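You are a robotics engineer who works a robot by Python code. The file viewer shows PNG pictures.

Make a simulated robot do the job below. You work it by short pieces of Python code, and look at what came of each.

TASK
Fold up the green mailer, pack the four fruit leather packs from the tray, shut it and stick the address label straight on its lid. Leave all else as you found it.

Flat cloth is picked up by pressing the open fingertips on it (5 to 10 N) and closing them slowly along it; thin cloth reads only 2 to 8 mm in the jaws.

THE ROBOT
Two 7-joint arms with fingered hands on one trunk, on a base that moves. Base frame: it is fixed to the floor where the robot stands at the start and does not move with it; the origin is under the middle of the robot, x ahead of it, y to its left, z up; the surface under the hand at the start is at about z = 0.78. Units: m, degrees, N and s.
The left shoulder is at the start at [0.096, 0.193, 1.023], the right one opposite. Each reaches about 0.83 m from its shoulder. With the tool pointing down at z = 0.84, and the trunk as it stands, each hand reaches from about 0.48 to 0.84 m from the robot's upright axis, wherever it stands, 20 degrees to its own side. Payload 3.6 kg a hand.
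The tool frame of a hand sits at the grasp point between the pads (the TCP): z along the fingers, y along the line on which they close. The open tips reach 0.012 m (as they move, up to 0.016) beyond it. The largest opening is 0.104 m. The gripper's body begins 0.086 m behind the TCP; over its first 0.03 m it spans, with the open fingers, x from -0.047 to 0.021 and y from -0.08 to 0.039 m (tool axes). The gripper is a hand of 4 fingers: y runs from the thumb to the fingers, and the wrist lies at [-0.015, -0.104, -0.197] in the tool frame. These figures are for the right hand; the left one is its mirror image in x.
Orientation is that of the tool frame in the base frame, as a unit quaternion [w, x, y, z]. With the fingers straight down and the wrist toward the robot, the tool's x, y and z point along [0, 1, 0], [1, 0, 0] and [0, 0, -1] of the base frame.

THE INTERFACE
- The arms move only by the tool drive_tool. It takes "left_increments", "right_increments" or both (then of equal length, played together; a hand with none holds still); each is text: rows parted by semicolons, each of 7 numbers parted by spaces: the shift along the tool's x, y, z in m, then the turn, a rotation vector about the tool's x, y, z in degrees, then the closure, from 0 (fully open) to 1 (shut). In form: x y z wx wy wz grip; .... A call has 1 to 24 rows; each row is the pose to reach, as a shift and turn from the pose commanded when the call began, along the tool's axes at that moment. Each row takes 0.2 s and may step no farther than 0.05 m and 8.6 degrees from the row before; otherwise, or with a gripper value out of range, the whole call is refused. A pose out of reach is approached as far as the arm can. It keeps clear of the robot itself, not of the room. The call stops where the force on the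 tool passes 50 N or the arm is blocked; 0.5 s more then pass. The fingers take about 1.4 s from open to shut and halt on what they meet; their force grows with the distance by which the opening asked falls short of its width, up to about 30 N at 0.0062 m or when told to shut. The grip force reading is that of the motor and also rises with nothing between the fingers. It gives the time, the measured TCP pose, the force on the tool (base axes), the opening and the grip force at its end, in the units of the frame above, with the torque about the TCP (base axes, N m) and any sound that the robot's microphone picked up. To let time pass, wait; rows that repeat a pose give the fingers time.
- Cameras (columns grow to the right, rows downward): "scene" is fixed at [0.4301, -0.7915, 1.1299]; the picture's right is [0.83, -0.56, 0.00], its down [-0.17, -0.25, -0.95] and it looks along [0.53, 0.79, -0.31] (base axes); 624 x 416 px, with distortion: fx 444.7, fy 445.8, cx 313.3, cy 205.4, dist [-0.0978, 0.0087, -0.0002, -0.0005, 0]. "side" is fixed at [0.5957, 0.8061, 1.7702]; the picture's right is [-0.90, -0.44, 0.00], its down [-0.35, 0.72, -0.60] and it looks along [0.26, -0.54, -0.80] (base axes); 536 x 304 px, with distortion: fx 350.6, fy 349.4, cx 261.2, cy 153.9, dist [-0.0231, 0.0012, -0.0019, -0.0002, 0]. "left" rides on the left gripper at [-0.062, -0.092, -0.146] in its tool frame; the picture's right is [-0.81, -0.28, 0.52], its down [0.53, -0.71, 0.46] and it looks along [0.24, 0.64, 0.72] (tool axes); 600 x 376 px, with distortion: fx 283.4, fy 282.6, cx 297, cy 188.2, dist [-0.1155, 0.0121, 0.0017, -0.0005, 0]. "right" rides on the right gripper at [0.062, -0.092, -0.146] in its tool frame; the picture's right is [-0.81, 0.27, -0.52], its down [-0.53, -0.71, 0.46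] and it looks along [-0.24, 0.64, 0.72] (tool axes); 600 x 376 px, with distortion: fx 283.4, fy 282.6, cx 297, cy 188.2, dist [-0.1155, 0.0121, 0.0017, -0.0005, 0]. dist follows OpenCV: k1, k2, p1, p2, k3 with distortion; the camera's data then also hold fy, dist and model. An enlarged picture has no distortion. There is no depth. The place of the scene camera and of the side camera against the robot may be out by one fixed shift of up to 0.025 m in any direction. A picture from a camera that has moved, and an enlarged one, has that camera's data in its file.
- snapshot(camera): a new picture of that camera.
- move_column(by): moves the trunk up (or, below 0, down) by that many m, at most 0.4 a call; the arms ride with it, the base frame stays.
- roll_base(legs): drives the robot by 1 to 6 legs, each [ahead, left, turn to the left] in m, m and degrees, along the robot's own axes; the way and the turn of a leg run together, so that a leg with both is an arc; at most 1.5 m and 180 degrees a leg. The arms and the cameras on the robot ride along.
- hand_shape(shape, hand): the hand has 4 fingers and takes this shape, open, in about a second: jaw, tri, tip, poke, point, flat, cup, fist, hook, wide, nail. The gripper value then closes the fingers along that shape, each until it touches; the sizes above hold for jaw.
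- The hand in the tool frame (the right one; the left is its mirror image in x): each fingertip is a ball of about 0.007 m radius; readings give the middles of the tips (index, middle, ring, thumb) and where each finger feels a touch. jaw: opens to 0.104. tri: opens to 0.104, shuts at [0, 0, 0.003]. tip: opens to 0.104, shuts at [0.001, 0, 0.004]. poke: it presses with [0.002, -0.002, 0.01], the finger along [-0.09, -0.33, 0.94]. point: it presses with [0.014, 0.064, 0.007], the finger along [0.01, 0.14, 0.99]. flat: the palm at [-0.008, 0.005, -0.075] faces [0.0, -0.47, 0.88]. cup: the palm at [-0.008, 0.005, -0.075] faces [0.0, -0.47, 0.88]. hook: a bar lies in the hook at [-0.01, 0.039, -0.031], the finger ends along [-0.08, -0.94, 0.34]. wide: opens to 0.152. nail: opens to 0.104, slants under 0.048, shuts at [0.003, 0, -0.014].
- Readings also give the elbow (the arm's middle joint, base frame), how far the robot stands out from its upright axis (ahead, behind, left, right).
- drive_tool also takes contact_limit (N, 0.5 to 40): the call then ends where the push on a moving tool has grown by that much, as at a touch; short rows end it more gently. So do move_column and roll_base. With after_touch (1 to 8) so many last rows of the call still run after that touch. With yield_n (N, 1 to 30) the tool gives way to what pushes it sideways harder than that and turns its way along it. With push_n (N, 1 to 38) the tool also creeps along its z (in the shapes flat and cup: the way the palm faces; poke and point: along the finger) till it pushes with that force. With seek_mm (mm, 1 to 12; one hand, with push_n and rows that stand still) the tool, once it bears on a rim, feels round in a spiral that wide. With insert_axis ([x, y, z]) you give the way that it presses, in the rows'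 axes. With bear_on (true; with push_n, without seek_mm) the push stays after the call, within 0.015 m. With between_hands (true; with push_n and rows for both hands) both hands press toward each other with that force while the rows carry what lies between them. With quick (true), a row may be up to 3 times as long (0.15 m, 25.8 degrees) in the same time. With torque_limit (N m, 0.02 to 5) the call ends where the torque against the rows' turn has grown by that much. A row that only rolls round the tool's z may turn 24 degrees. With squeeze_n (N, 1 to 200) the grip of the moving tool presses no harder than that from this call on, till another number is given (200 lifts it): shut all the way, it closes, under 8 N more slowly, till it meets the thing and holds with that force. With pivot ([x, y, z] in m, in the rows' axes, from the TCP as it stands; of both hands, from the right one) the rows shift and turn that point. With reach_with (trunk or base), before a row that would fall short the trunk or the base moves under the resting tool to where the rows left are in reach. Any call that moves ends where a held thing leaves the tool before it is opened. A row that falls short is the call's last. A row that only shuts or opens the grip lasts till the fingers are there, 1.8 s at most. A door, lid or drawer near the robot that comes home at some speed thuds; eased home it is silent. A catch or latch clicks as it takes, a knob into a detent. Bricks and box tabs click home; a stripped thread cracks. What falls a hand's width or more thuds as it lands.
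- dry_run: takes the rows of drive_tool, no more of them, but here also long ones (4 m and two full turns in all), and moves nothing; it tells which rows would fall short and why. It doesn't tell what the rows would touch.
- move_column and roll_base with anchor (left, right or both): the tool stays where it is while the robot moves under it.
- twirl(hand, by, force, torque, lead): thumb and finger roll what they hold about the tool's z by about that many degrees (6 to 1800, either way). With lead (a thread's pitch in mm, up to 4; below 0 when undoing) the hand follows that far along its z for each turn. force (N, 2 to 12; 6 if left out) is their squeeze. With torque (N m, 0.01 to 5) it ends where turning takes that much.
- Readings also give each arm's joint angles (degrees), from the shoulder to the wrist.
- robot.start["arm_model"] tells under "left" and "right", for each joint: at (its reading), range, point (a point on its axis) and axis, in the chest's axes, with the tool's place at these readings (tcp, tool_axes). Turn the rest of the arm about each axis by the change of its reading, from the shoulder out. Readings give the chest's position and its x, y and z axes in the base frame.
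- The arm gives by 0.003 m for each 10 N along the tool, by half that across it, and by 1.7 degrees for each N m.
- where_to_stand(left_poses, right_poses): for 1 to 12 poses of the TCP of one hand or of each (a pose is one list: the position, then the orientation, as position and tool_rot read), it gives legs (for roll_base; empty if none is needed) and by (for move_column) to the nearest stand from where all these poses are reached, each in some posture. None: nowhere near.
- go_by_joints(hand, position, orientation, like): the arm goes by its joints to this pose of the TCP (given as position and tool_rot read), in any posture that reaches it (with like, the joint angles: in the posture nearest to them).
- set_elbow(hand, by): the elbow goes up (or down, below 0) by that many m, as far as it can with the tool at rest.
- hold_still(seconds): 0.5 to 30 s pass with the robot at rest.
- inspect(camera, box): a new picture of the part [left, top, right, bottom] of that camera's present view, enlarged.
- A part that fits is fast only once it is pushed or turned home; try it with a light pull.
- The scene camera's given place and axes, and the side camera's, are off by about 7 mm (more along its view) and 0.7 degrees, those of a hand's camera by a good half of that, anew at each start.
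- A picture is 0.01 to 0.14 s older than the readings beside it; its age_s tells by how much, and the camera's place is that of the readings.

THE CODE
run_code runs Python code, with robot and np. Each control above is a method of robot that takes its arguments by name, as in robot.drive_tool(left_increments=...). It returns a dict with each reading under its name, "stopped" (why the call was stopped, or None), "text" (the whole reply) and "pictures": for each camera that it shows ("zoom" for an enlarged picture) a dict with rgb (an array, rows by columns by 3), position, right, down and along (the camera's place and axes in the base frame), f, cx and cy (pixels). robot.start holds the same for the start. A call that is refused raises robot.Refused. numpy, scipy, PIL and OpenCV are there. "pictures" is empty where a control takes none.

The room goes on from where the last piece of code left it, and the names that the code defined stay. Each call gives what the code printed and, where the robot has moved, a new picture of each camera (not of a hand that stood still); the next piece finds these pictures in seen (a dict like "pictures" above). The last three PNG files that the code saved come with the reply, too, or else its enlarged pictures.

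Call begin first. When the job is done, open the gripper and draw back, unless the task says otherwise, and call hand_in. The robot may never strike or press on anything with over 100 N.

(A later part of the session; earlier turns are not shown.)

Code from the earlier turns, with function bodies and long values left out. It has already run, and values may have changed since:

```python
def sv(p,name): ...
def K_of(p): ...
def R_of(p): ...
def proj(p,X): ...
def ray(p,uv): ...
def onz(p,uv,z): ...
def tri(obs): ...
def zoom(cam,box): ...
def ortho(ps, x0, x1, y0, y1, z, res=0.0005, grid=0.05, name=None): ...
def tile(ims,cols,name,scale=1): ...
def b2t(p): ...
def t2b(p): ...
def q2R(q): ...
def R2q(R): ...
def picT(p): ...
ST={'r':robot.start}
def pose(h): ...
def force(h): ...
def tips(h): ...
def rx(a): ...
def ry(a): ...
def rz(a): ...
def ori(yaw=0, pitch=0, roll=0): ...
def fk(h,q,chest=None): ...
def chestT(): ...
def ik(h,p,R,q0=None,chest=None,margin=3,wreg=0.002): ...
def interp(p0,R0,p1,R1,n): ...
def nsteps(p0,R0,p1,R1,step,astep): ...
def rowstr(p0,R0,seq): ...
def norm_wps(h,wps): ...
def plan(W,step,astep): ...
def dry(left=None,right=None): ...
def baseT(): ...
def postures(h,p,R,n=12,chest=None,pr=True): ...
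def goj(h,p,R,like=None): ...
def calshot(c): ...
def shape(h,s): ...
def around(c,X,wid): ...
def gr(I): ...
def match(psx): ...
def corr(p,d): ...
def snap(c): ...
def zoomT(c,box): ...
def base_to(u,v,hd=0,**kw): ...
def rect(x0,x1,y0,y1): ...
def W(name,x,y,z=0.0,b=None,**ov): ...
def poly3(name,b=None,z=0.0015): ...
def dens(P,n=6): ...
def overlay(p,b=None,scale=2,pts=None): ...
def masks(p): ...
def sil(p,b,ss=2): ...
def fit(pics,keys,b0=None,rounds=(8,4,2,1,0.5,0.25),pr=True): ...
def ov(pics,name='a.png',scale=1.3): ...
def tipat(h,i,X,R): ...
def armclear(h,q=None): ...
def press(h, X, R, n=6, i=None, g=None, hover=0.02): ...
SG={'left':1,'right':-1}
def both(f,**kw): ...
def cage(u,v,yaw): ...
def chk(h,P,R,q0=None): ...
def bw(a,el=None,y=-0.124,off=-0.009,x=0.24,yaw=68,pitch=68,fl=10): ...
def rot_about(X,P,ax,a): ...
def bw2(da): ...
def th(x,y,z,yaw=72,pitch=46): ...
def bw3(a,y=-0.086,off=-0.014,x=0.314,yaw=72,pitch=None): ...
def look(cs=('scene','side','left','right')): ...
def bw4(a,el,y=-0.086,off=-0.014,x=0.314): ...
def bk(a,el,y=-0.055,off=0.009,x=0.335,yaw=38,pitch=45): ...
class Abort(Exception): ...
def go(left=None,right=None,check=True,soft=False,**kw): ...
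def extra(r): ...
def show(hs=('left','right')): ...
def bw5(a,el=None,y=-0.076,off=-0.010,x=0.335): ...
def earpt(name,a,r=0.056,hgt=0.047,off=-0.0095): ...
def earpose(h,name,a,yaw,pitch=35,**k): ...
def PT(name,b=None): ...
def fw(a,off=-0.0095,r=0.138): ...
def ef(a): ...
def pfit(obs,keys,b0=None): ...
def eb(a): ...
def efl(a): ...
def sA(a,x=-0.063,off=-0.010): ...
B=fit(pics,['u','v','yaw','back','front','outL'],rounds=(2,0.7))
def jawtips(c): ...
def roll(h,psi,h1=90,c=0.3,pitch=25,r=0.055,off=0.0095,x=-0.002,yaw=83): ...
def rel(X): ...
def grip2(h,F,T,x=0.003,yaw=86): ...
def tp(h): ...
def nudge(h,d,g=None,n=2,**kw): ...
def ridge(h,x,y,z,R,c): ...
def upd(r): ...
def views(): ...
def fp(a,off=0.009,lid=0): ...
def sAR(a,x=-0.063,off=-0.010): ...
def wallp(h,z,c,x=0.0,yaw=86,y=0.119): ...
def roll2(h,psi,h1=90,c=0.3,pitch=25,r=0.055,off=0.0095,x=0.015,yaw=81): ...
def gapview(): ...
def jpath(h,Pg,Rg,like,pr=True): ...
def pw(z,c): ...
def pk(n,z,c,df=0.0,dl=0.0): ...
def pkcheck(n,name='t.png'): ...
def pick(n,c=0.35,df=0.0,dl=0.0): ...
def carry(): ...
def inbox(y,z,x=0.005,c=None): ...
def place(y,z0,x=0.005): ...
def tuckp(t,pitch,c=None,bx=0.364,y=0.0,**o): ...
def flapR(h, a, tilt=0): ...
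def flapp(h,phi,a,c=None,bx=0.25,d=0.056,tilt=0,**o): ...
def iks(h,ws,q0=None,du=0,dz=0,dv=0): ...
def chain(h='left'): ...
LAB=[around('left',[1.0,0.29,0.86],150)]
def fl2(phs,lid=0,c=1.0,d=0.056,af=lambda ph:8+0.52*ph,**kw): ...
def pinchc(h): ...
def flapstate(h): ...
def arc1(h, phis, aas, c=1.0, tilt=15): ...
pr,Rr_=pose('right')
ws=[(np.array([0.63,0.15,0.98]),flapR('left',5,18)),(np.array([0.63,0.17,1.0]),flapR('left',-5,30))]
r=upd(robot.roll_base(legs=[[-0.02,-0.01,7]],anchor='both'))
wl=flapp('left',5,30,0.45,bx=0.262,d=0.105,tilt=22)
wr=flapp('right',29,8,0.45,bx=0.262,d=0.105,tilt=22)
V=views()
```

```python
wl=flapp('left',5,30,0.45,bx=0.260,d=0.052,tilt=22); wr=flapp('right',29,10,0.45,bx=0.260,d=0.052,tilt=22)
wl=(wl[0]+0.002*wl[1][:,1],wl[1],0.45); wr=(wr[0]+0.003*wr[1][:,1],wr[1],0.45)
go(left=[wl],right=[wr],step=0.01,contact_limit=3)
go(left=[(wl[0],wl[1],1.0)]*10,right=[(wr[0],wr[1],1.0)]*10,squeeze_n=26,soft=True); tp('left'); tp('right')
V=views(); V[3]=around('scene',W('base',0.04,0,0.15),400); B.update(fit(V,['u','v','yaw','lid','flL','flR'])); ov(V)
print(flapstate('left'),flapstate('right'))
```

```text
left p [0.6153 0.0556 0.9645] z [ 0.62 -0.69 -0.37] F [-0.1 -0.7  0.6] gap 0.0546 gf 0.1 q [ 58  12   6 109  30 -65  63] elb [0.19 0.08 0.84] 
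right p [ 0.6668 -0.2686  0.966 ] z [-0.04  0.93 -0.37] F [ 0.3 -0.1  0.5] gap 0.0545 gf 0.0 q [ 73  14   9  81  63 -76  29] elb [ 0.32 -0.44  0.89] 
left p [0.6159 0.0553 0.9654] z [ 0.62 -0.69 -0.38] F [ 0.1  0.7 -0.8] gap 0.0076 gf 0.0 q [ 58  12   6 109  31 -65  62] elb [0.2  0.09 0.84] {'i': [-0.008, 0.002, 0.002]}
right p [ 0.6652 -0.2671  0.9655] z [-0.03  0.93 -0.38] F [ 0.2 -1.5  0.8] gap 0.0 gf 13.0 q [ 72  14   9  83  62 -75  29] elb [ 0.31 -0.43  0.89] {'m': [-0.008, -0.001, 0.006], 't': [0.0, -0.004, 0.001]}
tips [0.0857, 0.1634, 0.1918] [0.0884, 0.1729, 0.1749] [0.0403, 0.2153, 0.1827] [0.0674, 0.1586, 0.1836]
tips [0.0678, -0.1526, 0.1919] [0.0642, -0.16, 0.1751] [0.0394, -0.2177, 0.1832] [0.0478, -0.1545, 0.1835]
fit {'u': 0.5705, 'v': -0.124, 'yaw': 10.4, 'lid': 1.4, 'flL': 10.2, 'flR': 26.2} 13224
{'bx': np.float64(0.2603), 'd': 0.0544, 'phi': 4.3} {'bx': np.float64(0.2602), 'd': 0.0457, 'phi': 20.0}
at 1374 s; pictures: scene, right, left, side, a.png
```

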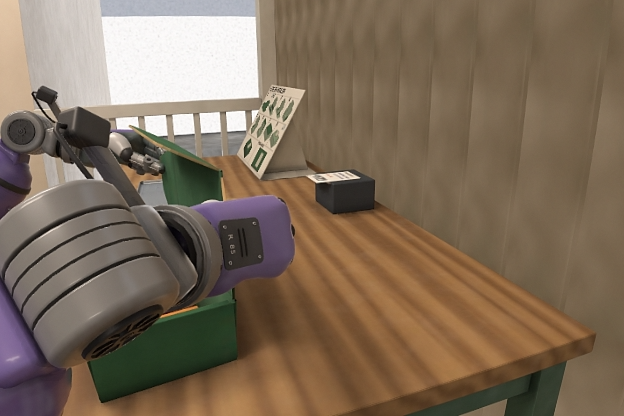

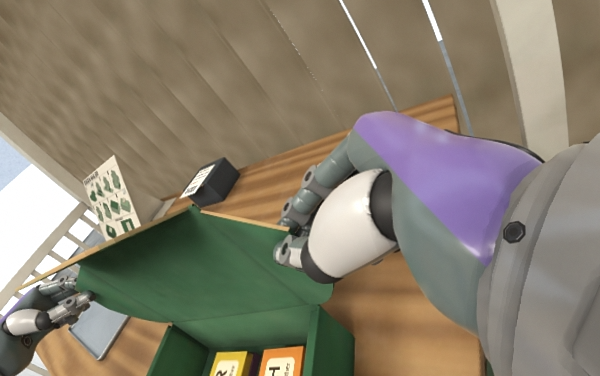

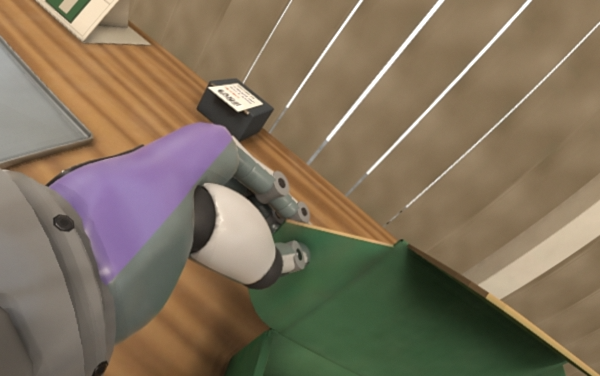

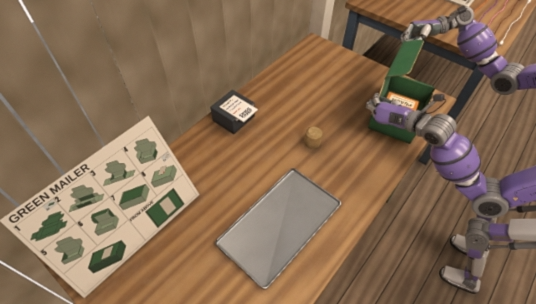

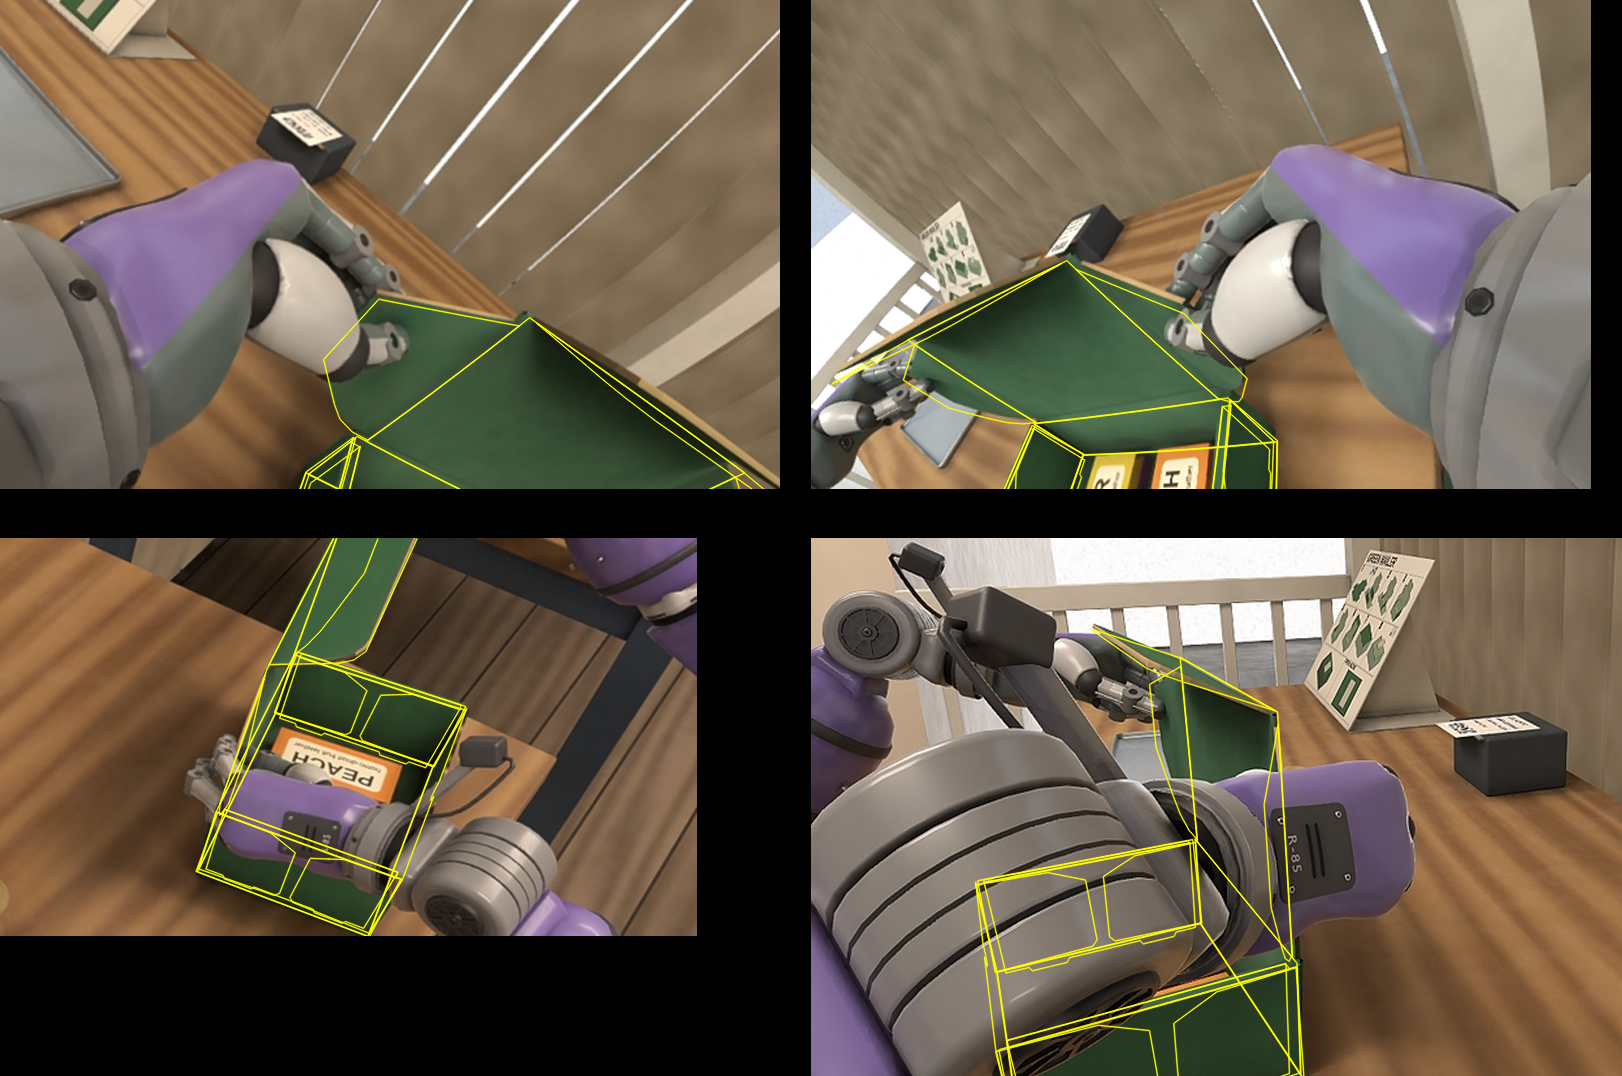

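```python
pl,Rl=pose('left'); pr,Rr_=pose('right')
go(left=[(pl,Rl,1.0)]*5,right=[(pr,Rr_,1.0)]*5,soft=True); tp('left'); tp('right')
def refit(keys=('u','v','yaw','lid','flL','flR'),w=400):
    global V
    V=views(); V[3]=around('scene',W('base',0.02,0,0.13),w); B.update(fit(V,list(keys))); ov(V)
refit(); print(flapstate('left'),flapstate('right'))
```

```text
left p [0.6157 0.0554 0.9655] z [ 0.62 -0.69 -0.38] F [-0.8  0.1  1. ] gap 0.002 gf 26.0 q [ 58  12   6 109  31 -65  62] elb [0.2  0.09 0.84] {'i': [-0.009, 0.001, 0.002], 'm': [0.011, 0.005, 0.001], 't': [-0.0, -0.001, 0.004]}
right p [ 0.6653 -0.2672  0.9652] z [-0.03  0.93 -0.38] F [0.7 0.1 0.1] gap 0.0 gf 25.9 q [ 72  14   9  83  62 -75  29] elb [ 0.31 -0.43  0.89] {'i': [0.009, 0.001, 0.004], 'm': [-0.007, 0.0, 0.005], 't': [0.001, -0.002, 0.002]}
tips [0.0841, 0.1642, 0.1914] [0.0837, 0.1738, 0.175] [0.0371, 0.2249, 0.1864] [0.0732, 0.1657, 0.1834]
tips [0.0737, -0.153, 0.1916] [0.0734, -0.1587, 0.1761] [0.0523, -0.2277, 0.1867] [0.0602, -0.1547, 0.1852]
fit {'u': 0.57, 'v': -0.1185, 'yaw': 9.9, 'lid': 2.1, 'flL': 7.6, 'flR': 21.4} 12871
{'bx': np.float64(0.2601), 'd': 0.0517, 'phi': 4.4} {'bx': np.float64(0.2614), 'd': 0.0508, 'phi': 14.4}
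at 1376 s; pictures: scene, side, a.png
```

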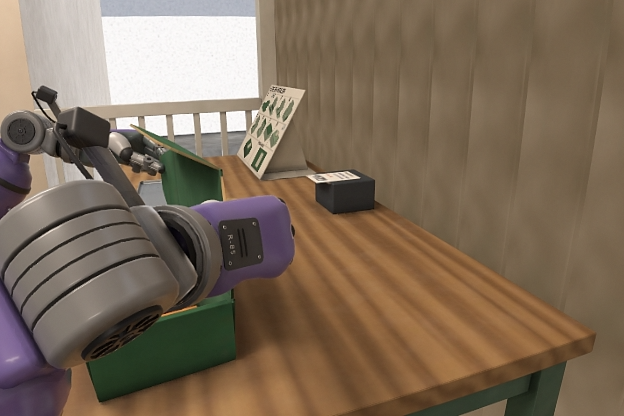

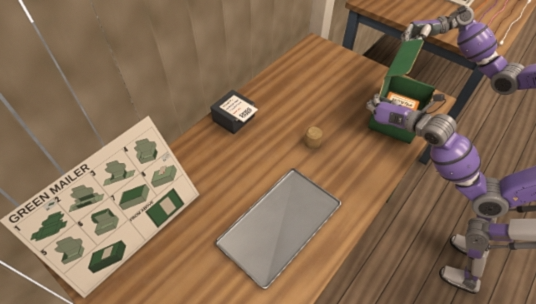

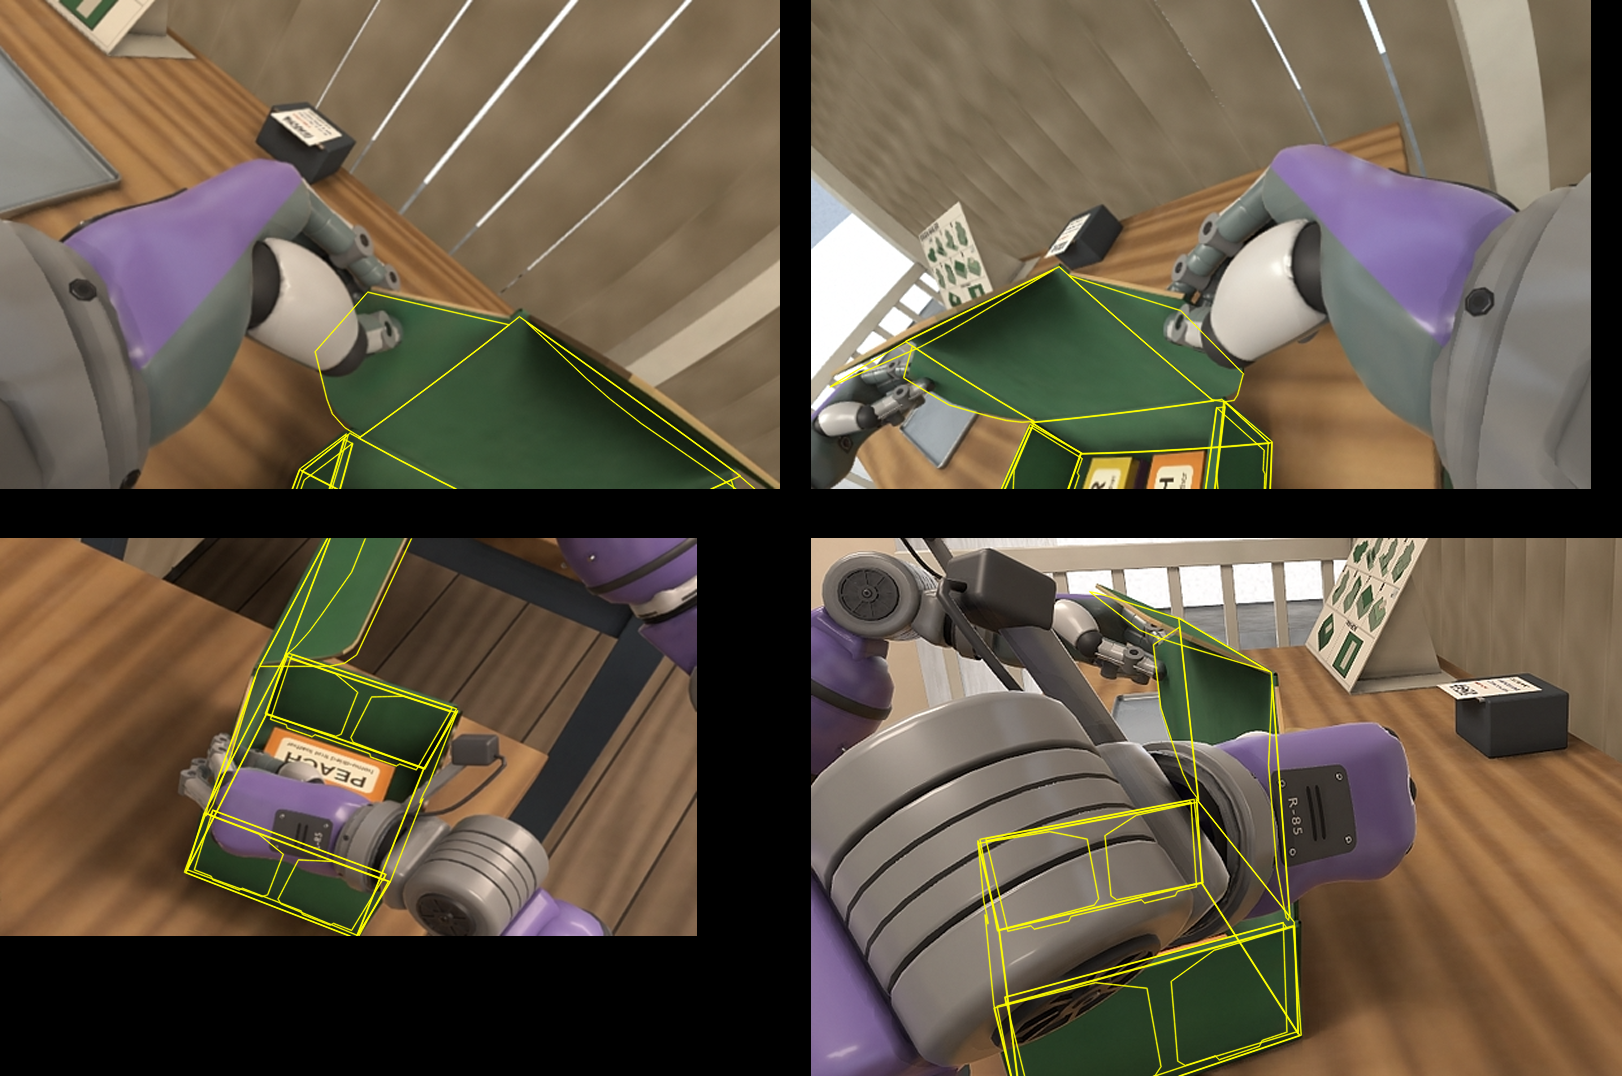

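```python
def arc1(h,phis,aas,c=1.0,tilt=22,lids=None):
    s=SG[h]; n='flL' if h=='left' else 'flR'; st=flapstate(h); p,R=pose(h); off=R.T@(pinchc(h)-p); o=[]
    for k,(ph,a) in enumerate(zip(phis,aas)):
        Rn=flapR(h,a,tilt); o.append((W(n,st['bx'],s*(0.111+st['d']),0.0012,**{n:ph},lid=B['lid'] if lids is None else lids[k])-Rn@off,Rn,c))
    return o
wsl=arc1('left',[8,16,26,36],[42,50,57,62]); wsr=arc1('right',[15,18,24,30],[8,6,6,6])
go(left=wsl,right=wsr,step=0.003,astep=2,soft=True)
B.update(flL=33,flR=33); refit(); print(flapstate('left'),flapstate('right'))
```

```text
left p [0.5915 0.0411 0.9652] z [ 0.88 -0.28 -0.38] F [-0.5  3.5  0.5] gap 0.002 gf 25.8 q [ 56  12 -17 121 -18 -77 106] elb [0.18 0.07 0.83] {'i': [-0.008, 0.001, 0.002], 'm': [0.012, 0.006, 0.001], 't': [0.0, -0.001, 0.003]}
right p [ 0.6543 -0.2675  0.9644] z [-0.06  0.92 -0.38] F [ 1.6 -3.6 -0.3] gap 0.0 gf 26.1 q [ 71  14   9  84  64 -77  30] elb [ 0.31 -0.43  0.89] {'i': [0.01, 0.002, 0.004], 'm': [-0.006, 0.002, 0.006], 't': [0.001, -0.003, 0.002]}
fit {'u': 0.562, 'v': -0.114, 'yaw': 7.2, 'lid': 0.6, 'flL': 46.5, 'flR': 21.0} 13837
{'bx': np.float64(0.259), 'd': 0.0511, 'phi': 39.2} {'bx': np.float64(0.2601), 'd': 0.051, 'phi': 12.9}
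at 1379 s; pictures: scene, right, left, side, a.png
```

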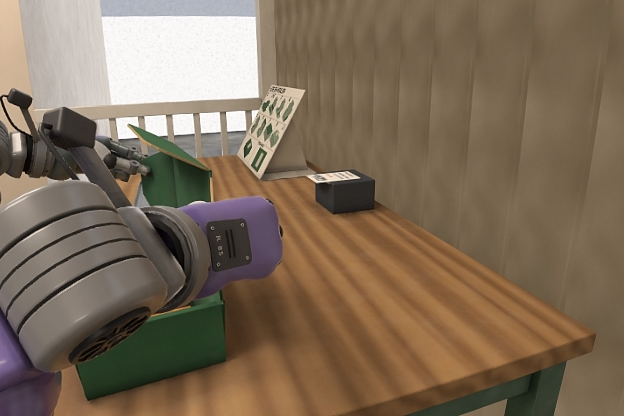

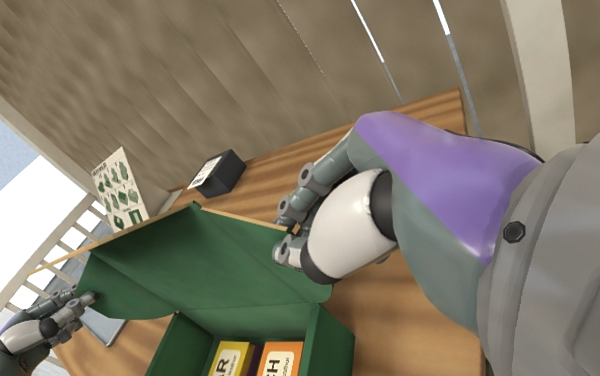

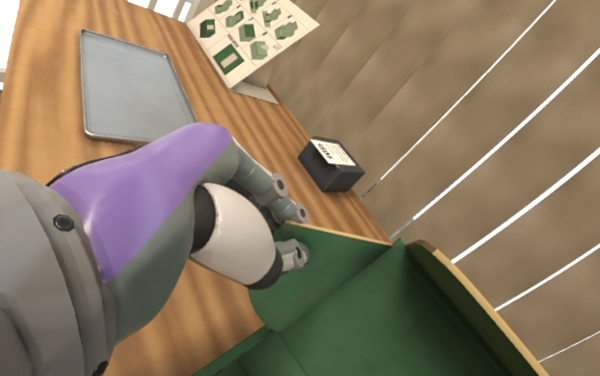

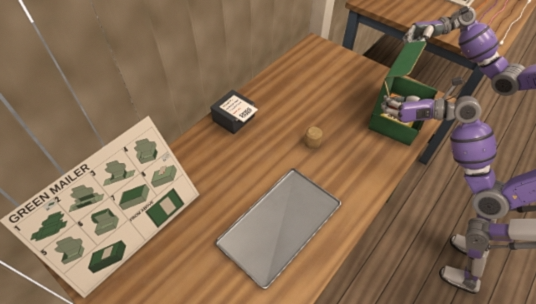

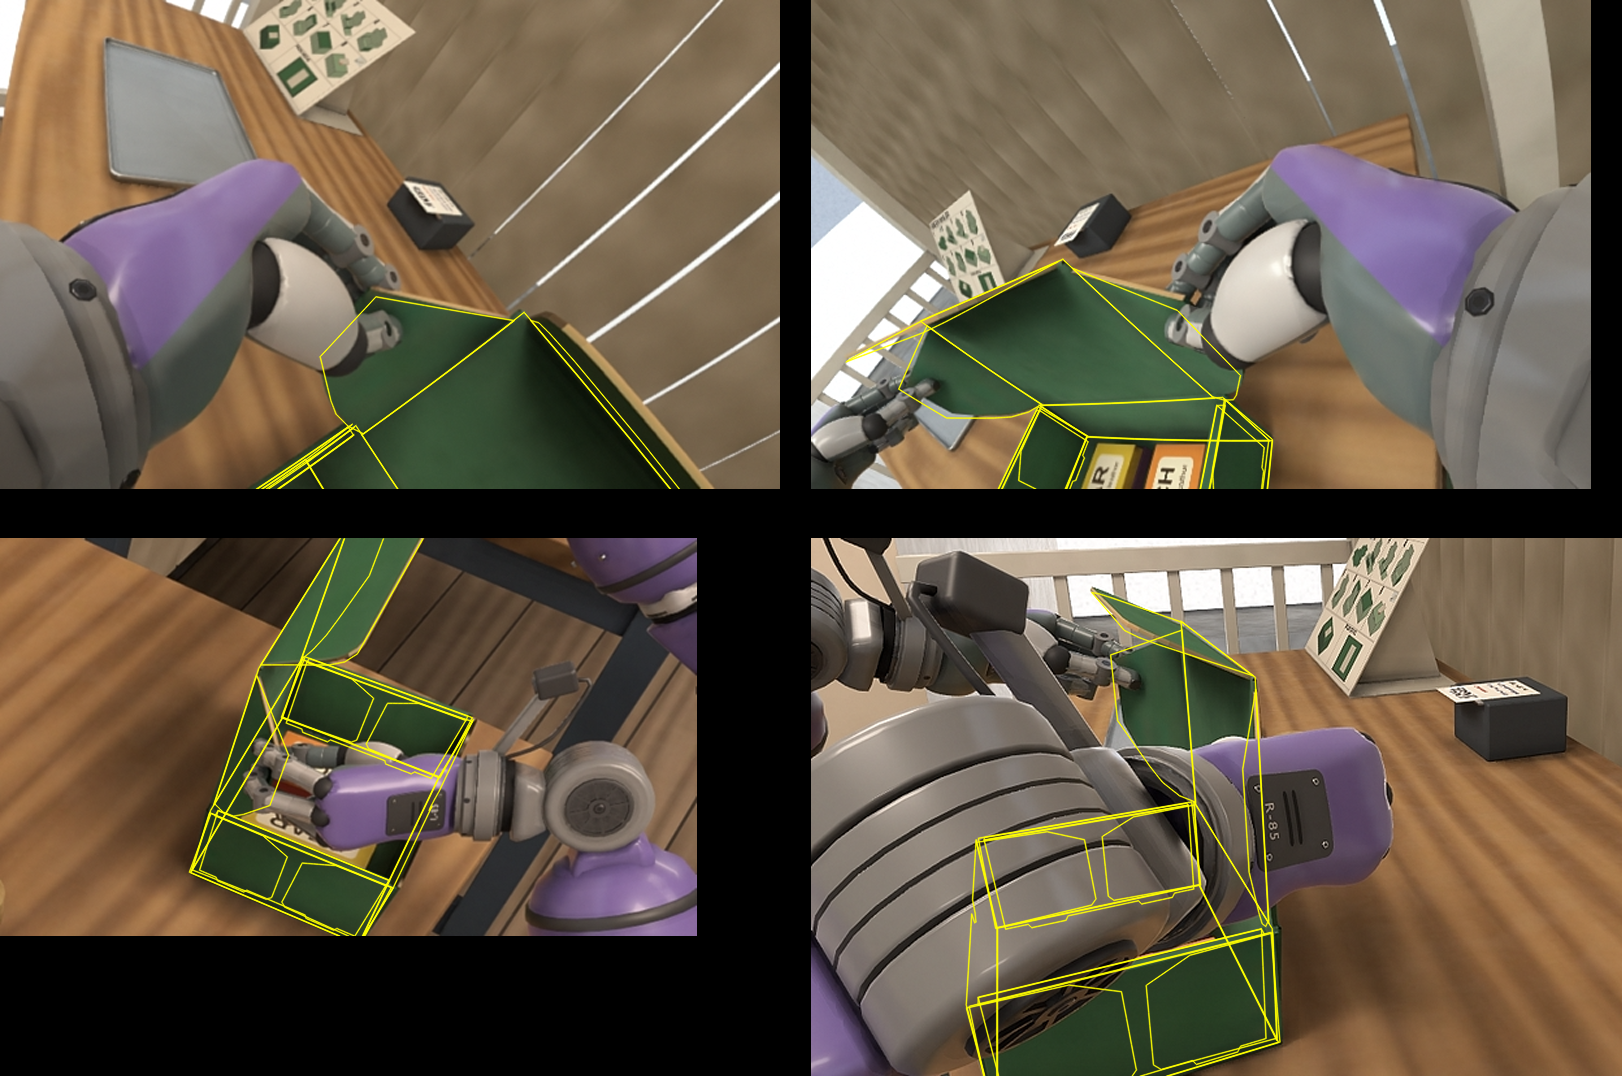

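```python
wsl=arc1('left',[42,46,50,54],[64,64,64,64],lids=[0,-1,-1,-2]); wsr=arc1('right',[22,32,42,50],[12,22,31,38],lids=[0,-1,-1,-2])
go(left=wsl,right=wsr,step=0.003,astep=2,soft=True,squeeze_n=20)
B.update(flL=56,flR=54); refit(); print(flapstate('left'),flapstate('right'))
```

```text
left p [0.5886 0.032  0.9661] z [ 0.88 -0.3  -0.38] F [-1.   4.3 -0.4] gap 0.0015 gf 19.6 q [ 55  12 -17 122 -18 -78 106] elb [0.18 0.07 0.83] {'i': [-0.009, 0.003, 0.003], 'm': [0.009, 0.003, 0.001], 't': [-0.001, -0.002, 0.003]}
right p [ 0.6256 -0.2525  0.9676] z [ 0.47  0.8  -0.38] F [ 1.2 -3.2  0.3] gap 0.0016 gf 20.4 q [ 55  12  -4 118  20 -66  76] elb [ 0.24 -0.43  0.83] {'i': [0.007, 0.002, 0.005], 'm': [-0.013, 0.0, 0.005], 't': [-0.002, -0.002, 0.001]}
fit {'u': 0.5625, 'v': -0.116, 'yaw': 7.7, 'lid': -0.9, 'flL': 57.1, 'flR': 60.4} 14486
{'bx': np.float64(0.2602), 'd': 0.0493, 'phi': 51.1} {'bx': np.float64(0.2589), 'd': 0.0519, 'phi': 52.9}
at 1384 s; pictures: scene, right, left, side, a.png
```

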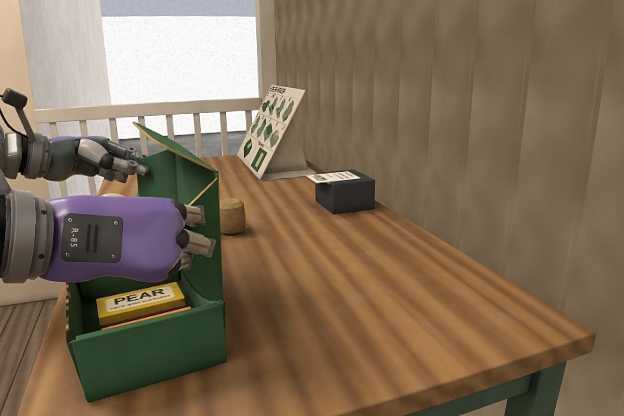

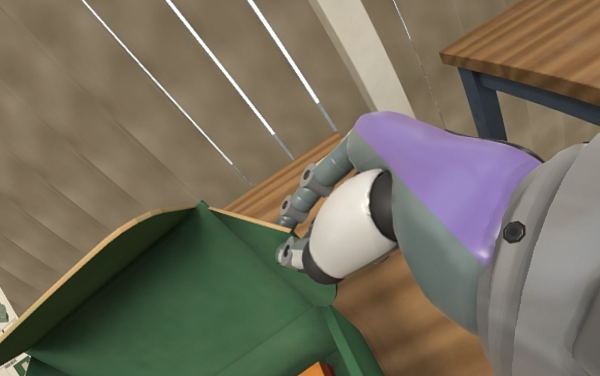

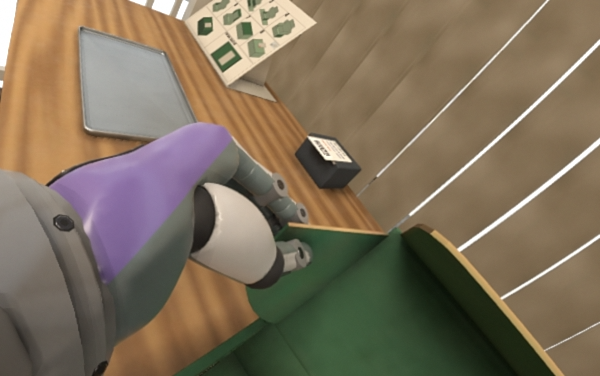

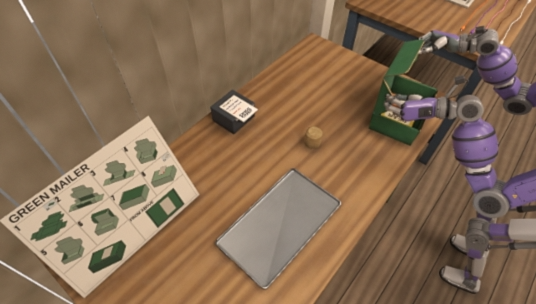

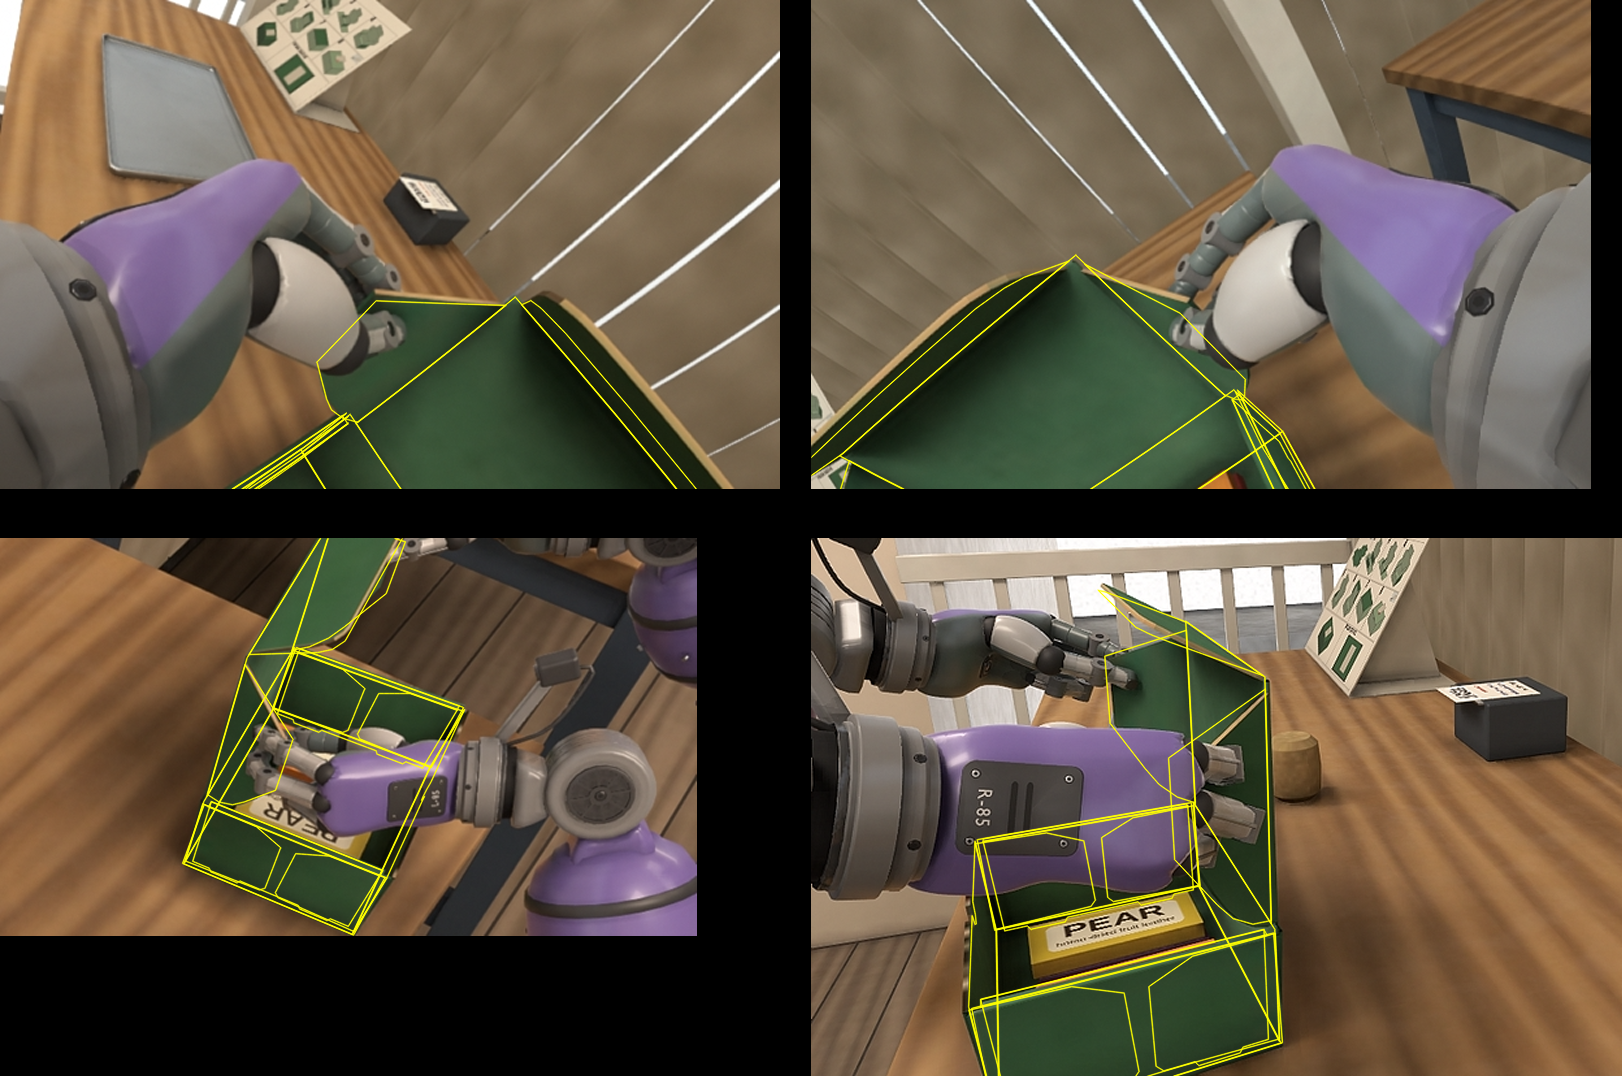

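```python
wsl=arc1('left',[58,66,74],[64,63,62],lids=[-1,-1,-1]); wsr=arc1('right',[59,66,74],[43,48,53],lids=[-1,-1,-1])
go(left=wsl,right=wsr,step=0.003,astep=2,soft=True)
B.update(flL=76,flR=76); refit(); print(flapstate('left'),flapstate('right'))
```

```text
left p [0.5826 0.0148 0.9662] z [ 0.87 -0.32 -0.37] F [-0.8  5.5 -1.3] gap 0.001 gf 20.0 q [ 55  13 -20 124 -19 -79 108] elb [0.18 0.08 0.83] {'i': [-0.008, 0.002, 0.005], 'm': [0.009, -0.0, 0.002], 't': [-0.002, -0.002, 0.001]}
right p [ 0.6153 -0.238   0.9678] z [ 0.66  0.65 -0.37] F [ 1.1 -5.  -0.2] gap 0.0003 gf 20.2 q [ 55  12 -18 123  -8 -73 100] elb [ 0.24 -0.42  0.83] {'i': [0.009, 0.004, 0.004], 'm': [-0.003, 0.002, 0.009], 't': [-0.002, -0.003, 0.001]}
fit {'u': 0.562, 'v': -0.114, 'yaw': 8.0, 'lid': -1.6, 'flL': 83.1, 'flR': 78.2} 15458
{'bx': np.float64(0.2592), 'd': 0.0488, 'phi': 75.8} {'bx': np.float64(0.2598), 'd': 0.0529, 'phi': 70.5}
at 1386 s; pictures: scene, right, left, side, a.png
```

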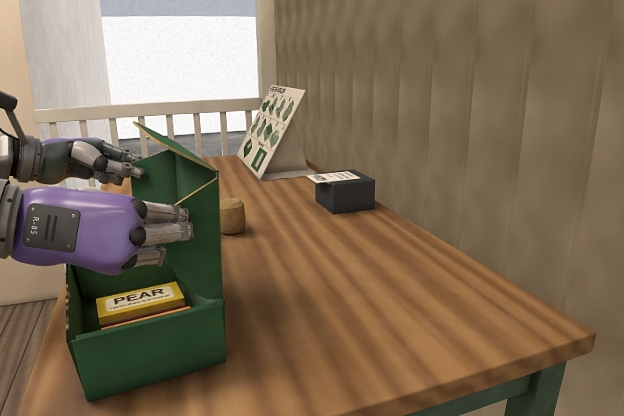

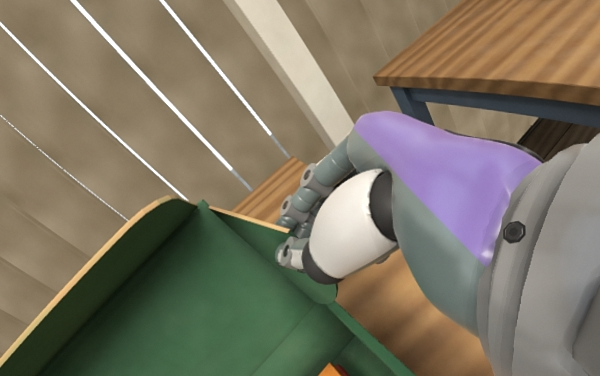

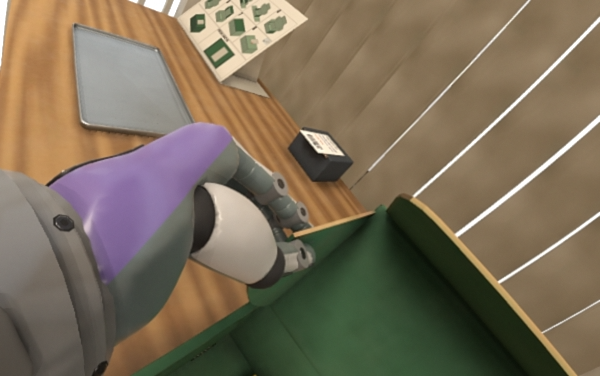

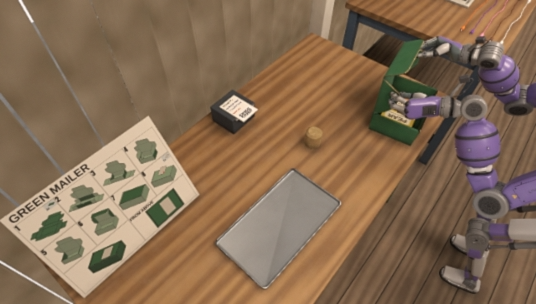

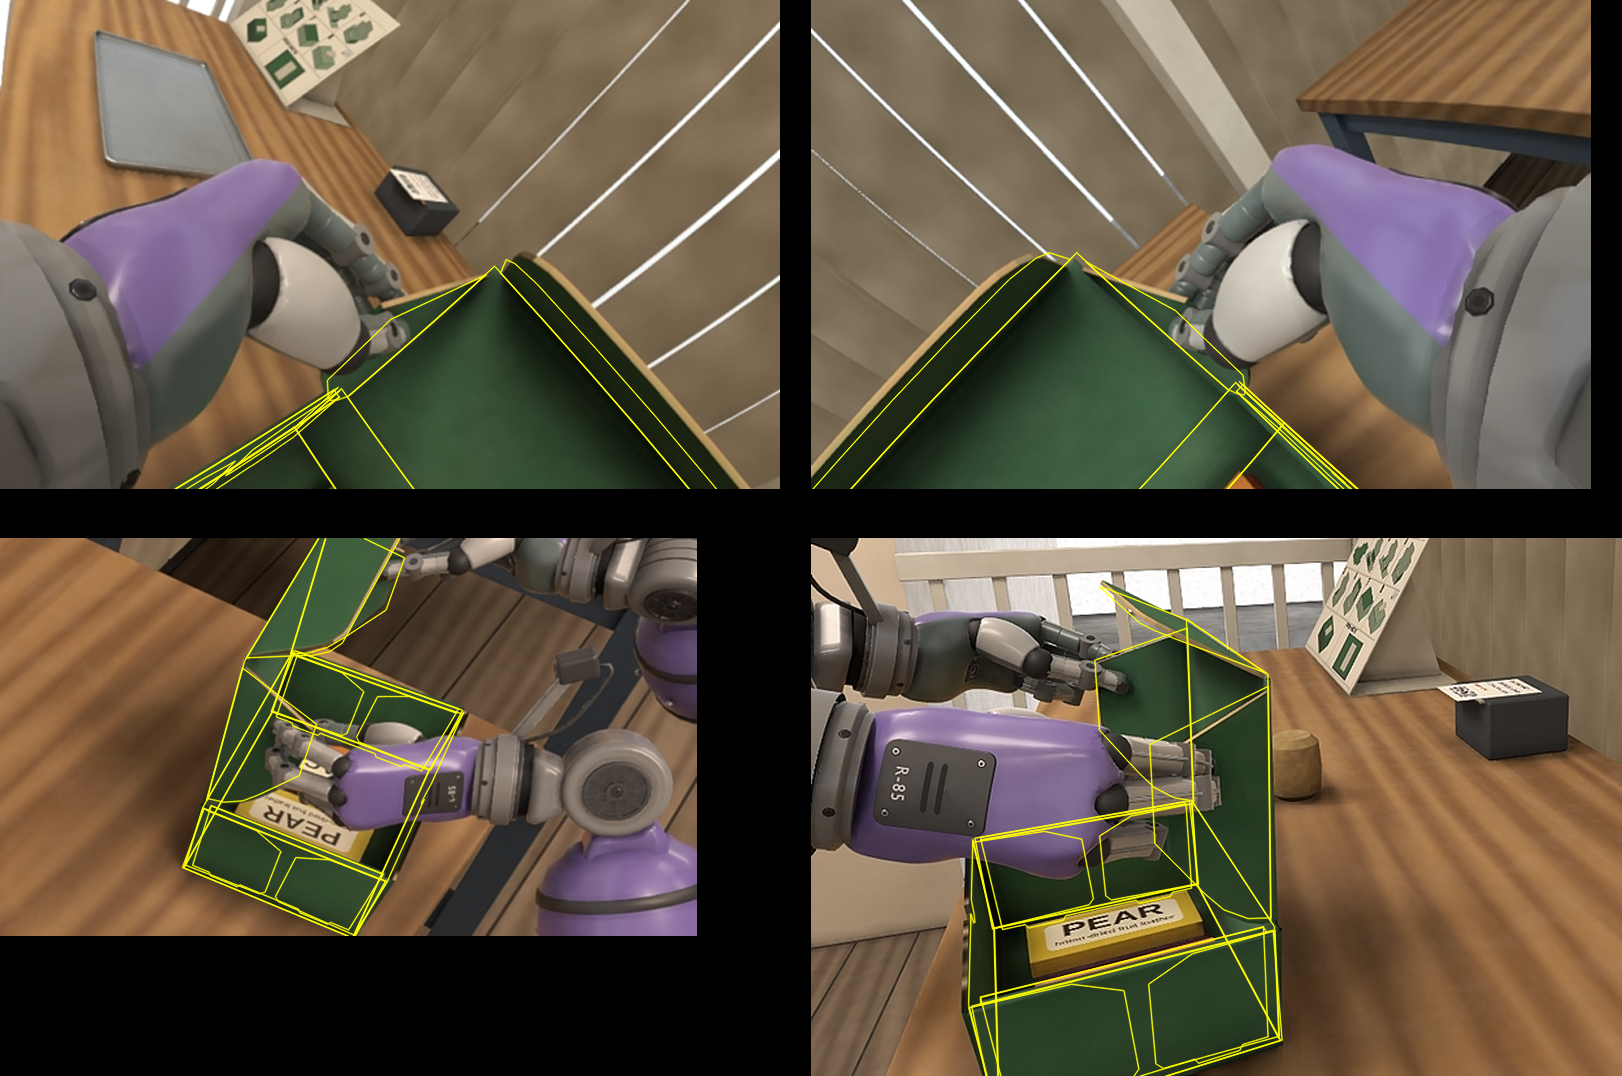

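```python
wsl=arc1('left',[81,86,91],[61,60,60],lids=[-1,-1,-1]); wsr=arc1('right',[78,85,91],[57,60,63],lids=[-1,-1,-1])
go(left=wsl,right=wsr,step=0.003,astep=2,soft=True)
B.update(flL=90,flR=90); refit(('u','v','yaw','lid')); print(flapstate('left'),flapstate('right'),np.linalg.norm(pinchc('left')-pinchc('right')))
def corners(name='b.png',x=0.05,w=170):
    z=[around('left',W('base',x,0.113,0.085),w),around('right',W('base',x,-0.113,0.085),w)]; tile(z,2,name,1.2); return z
corners()
```

```text
left p [0.5819 0.0039 0.9687] z [ 0.86 -0.34 -0.37] F [-1.1  9.4 -0.7] gap 0.0009 gf 19.5 q [ 55  12 -21 124 -18 -79 107] elb [0.18 0.07 0.83] {'i': [-0.012, 0.004, 0.007], 'm': [0.005, 0.001, 0.008], 't': [-0.002, -0.007, -0.005]}
right p [ 0.609  -0.2222  0.9662] z [ 0.77  0.52 -0.38] F [  1.8 -10.6  -1.8] gap 0.0 gf 20.0 q [ 60  12 -30 122 -23 -84 114] elb [ 0.26 -0.42  0.84] {'i': [0.01, 0.004, 0.005], 'm': [-0.002, 0.003, 0.011], 't': [0.002, -0.007, -0.005]}
fit {'u': 0.56, 'v': -0.117, 'yaw': 8.6, 'lid': -3.1} 17827
{'bx': np.float64(0.2616), 'd': 0.0485, 'phi': 87.3} {'bx': np.float64(0.2585), 'd': 0.0548, 'phi': 92.1} 0.22246814307524254
at 1388 s; pictures: scene, right, left, side, a.png, b.png
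```

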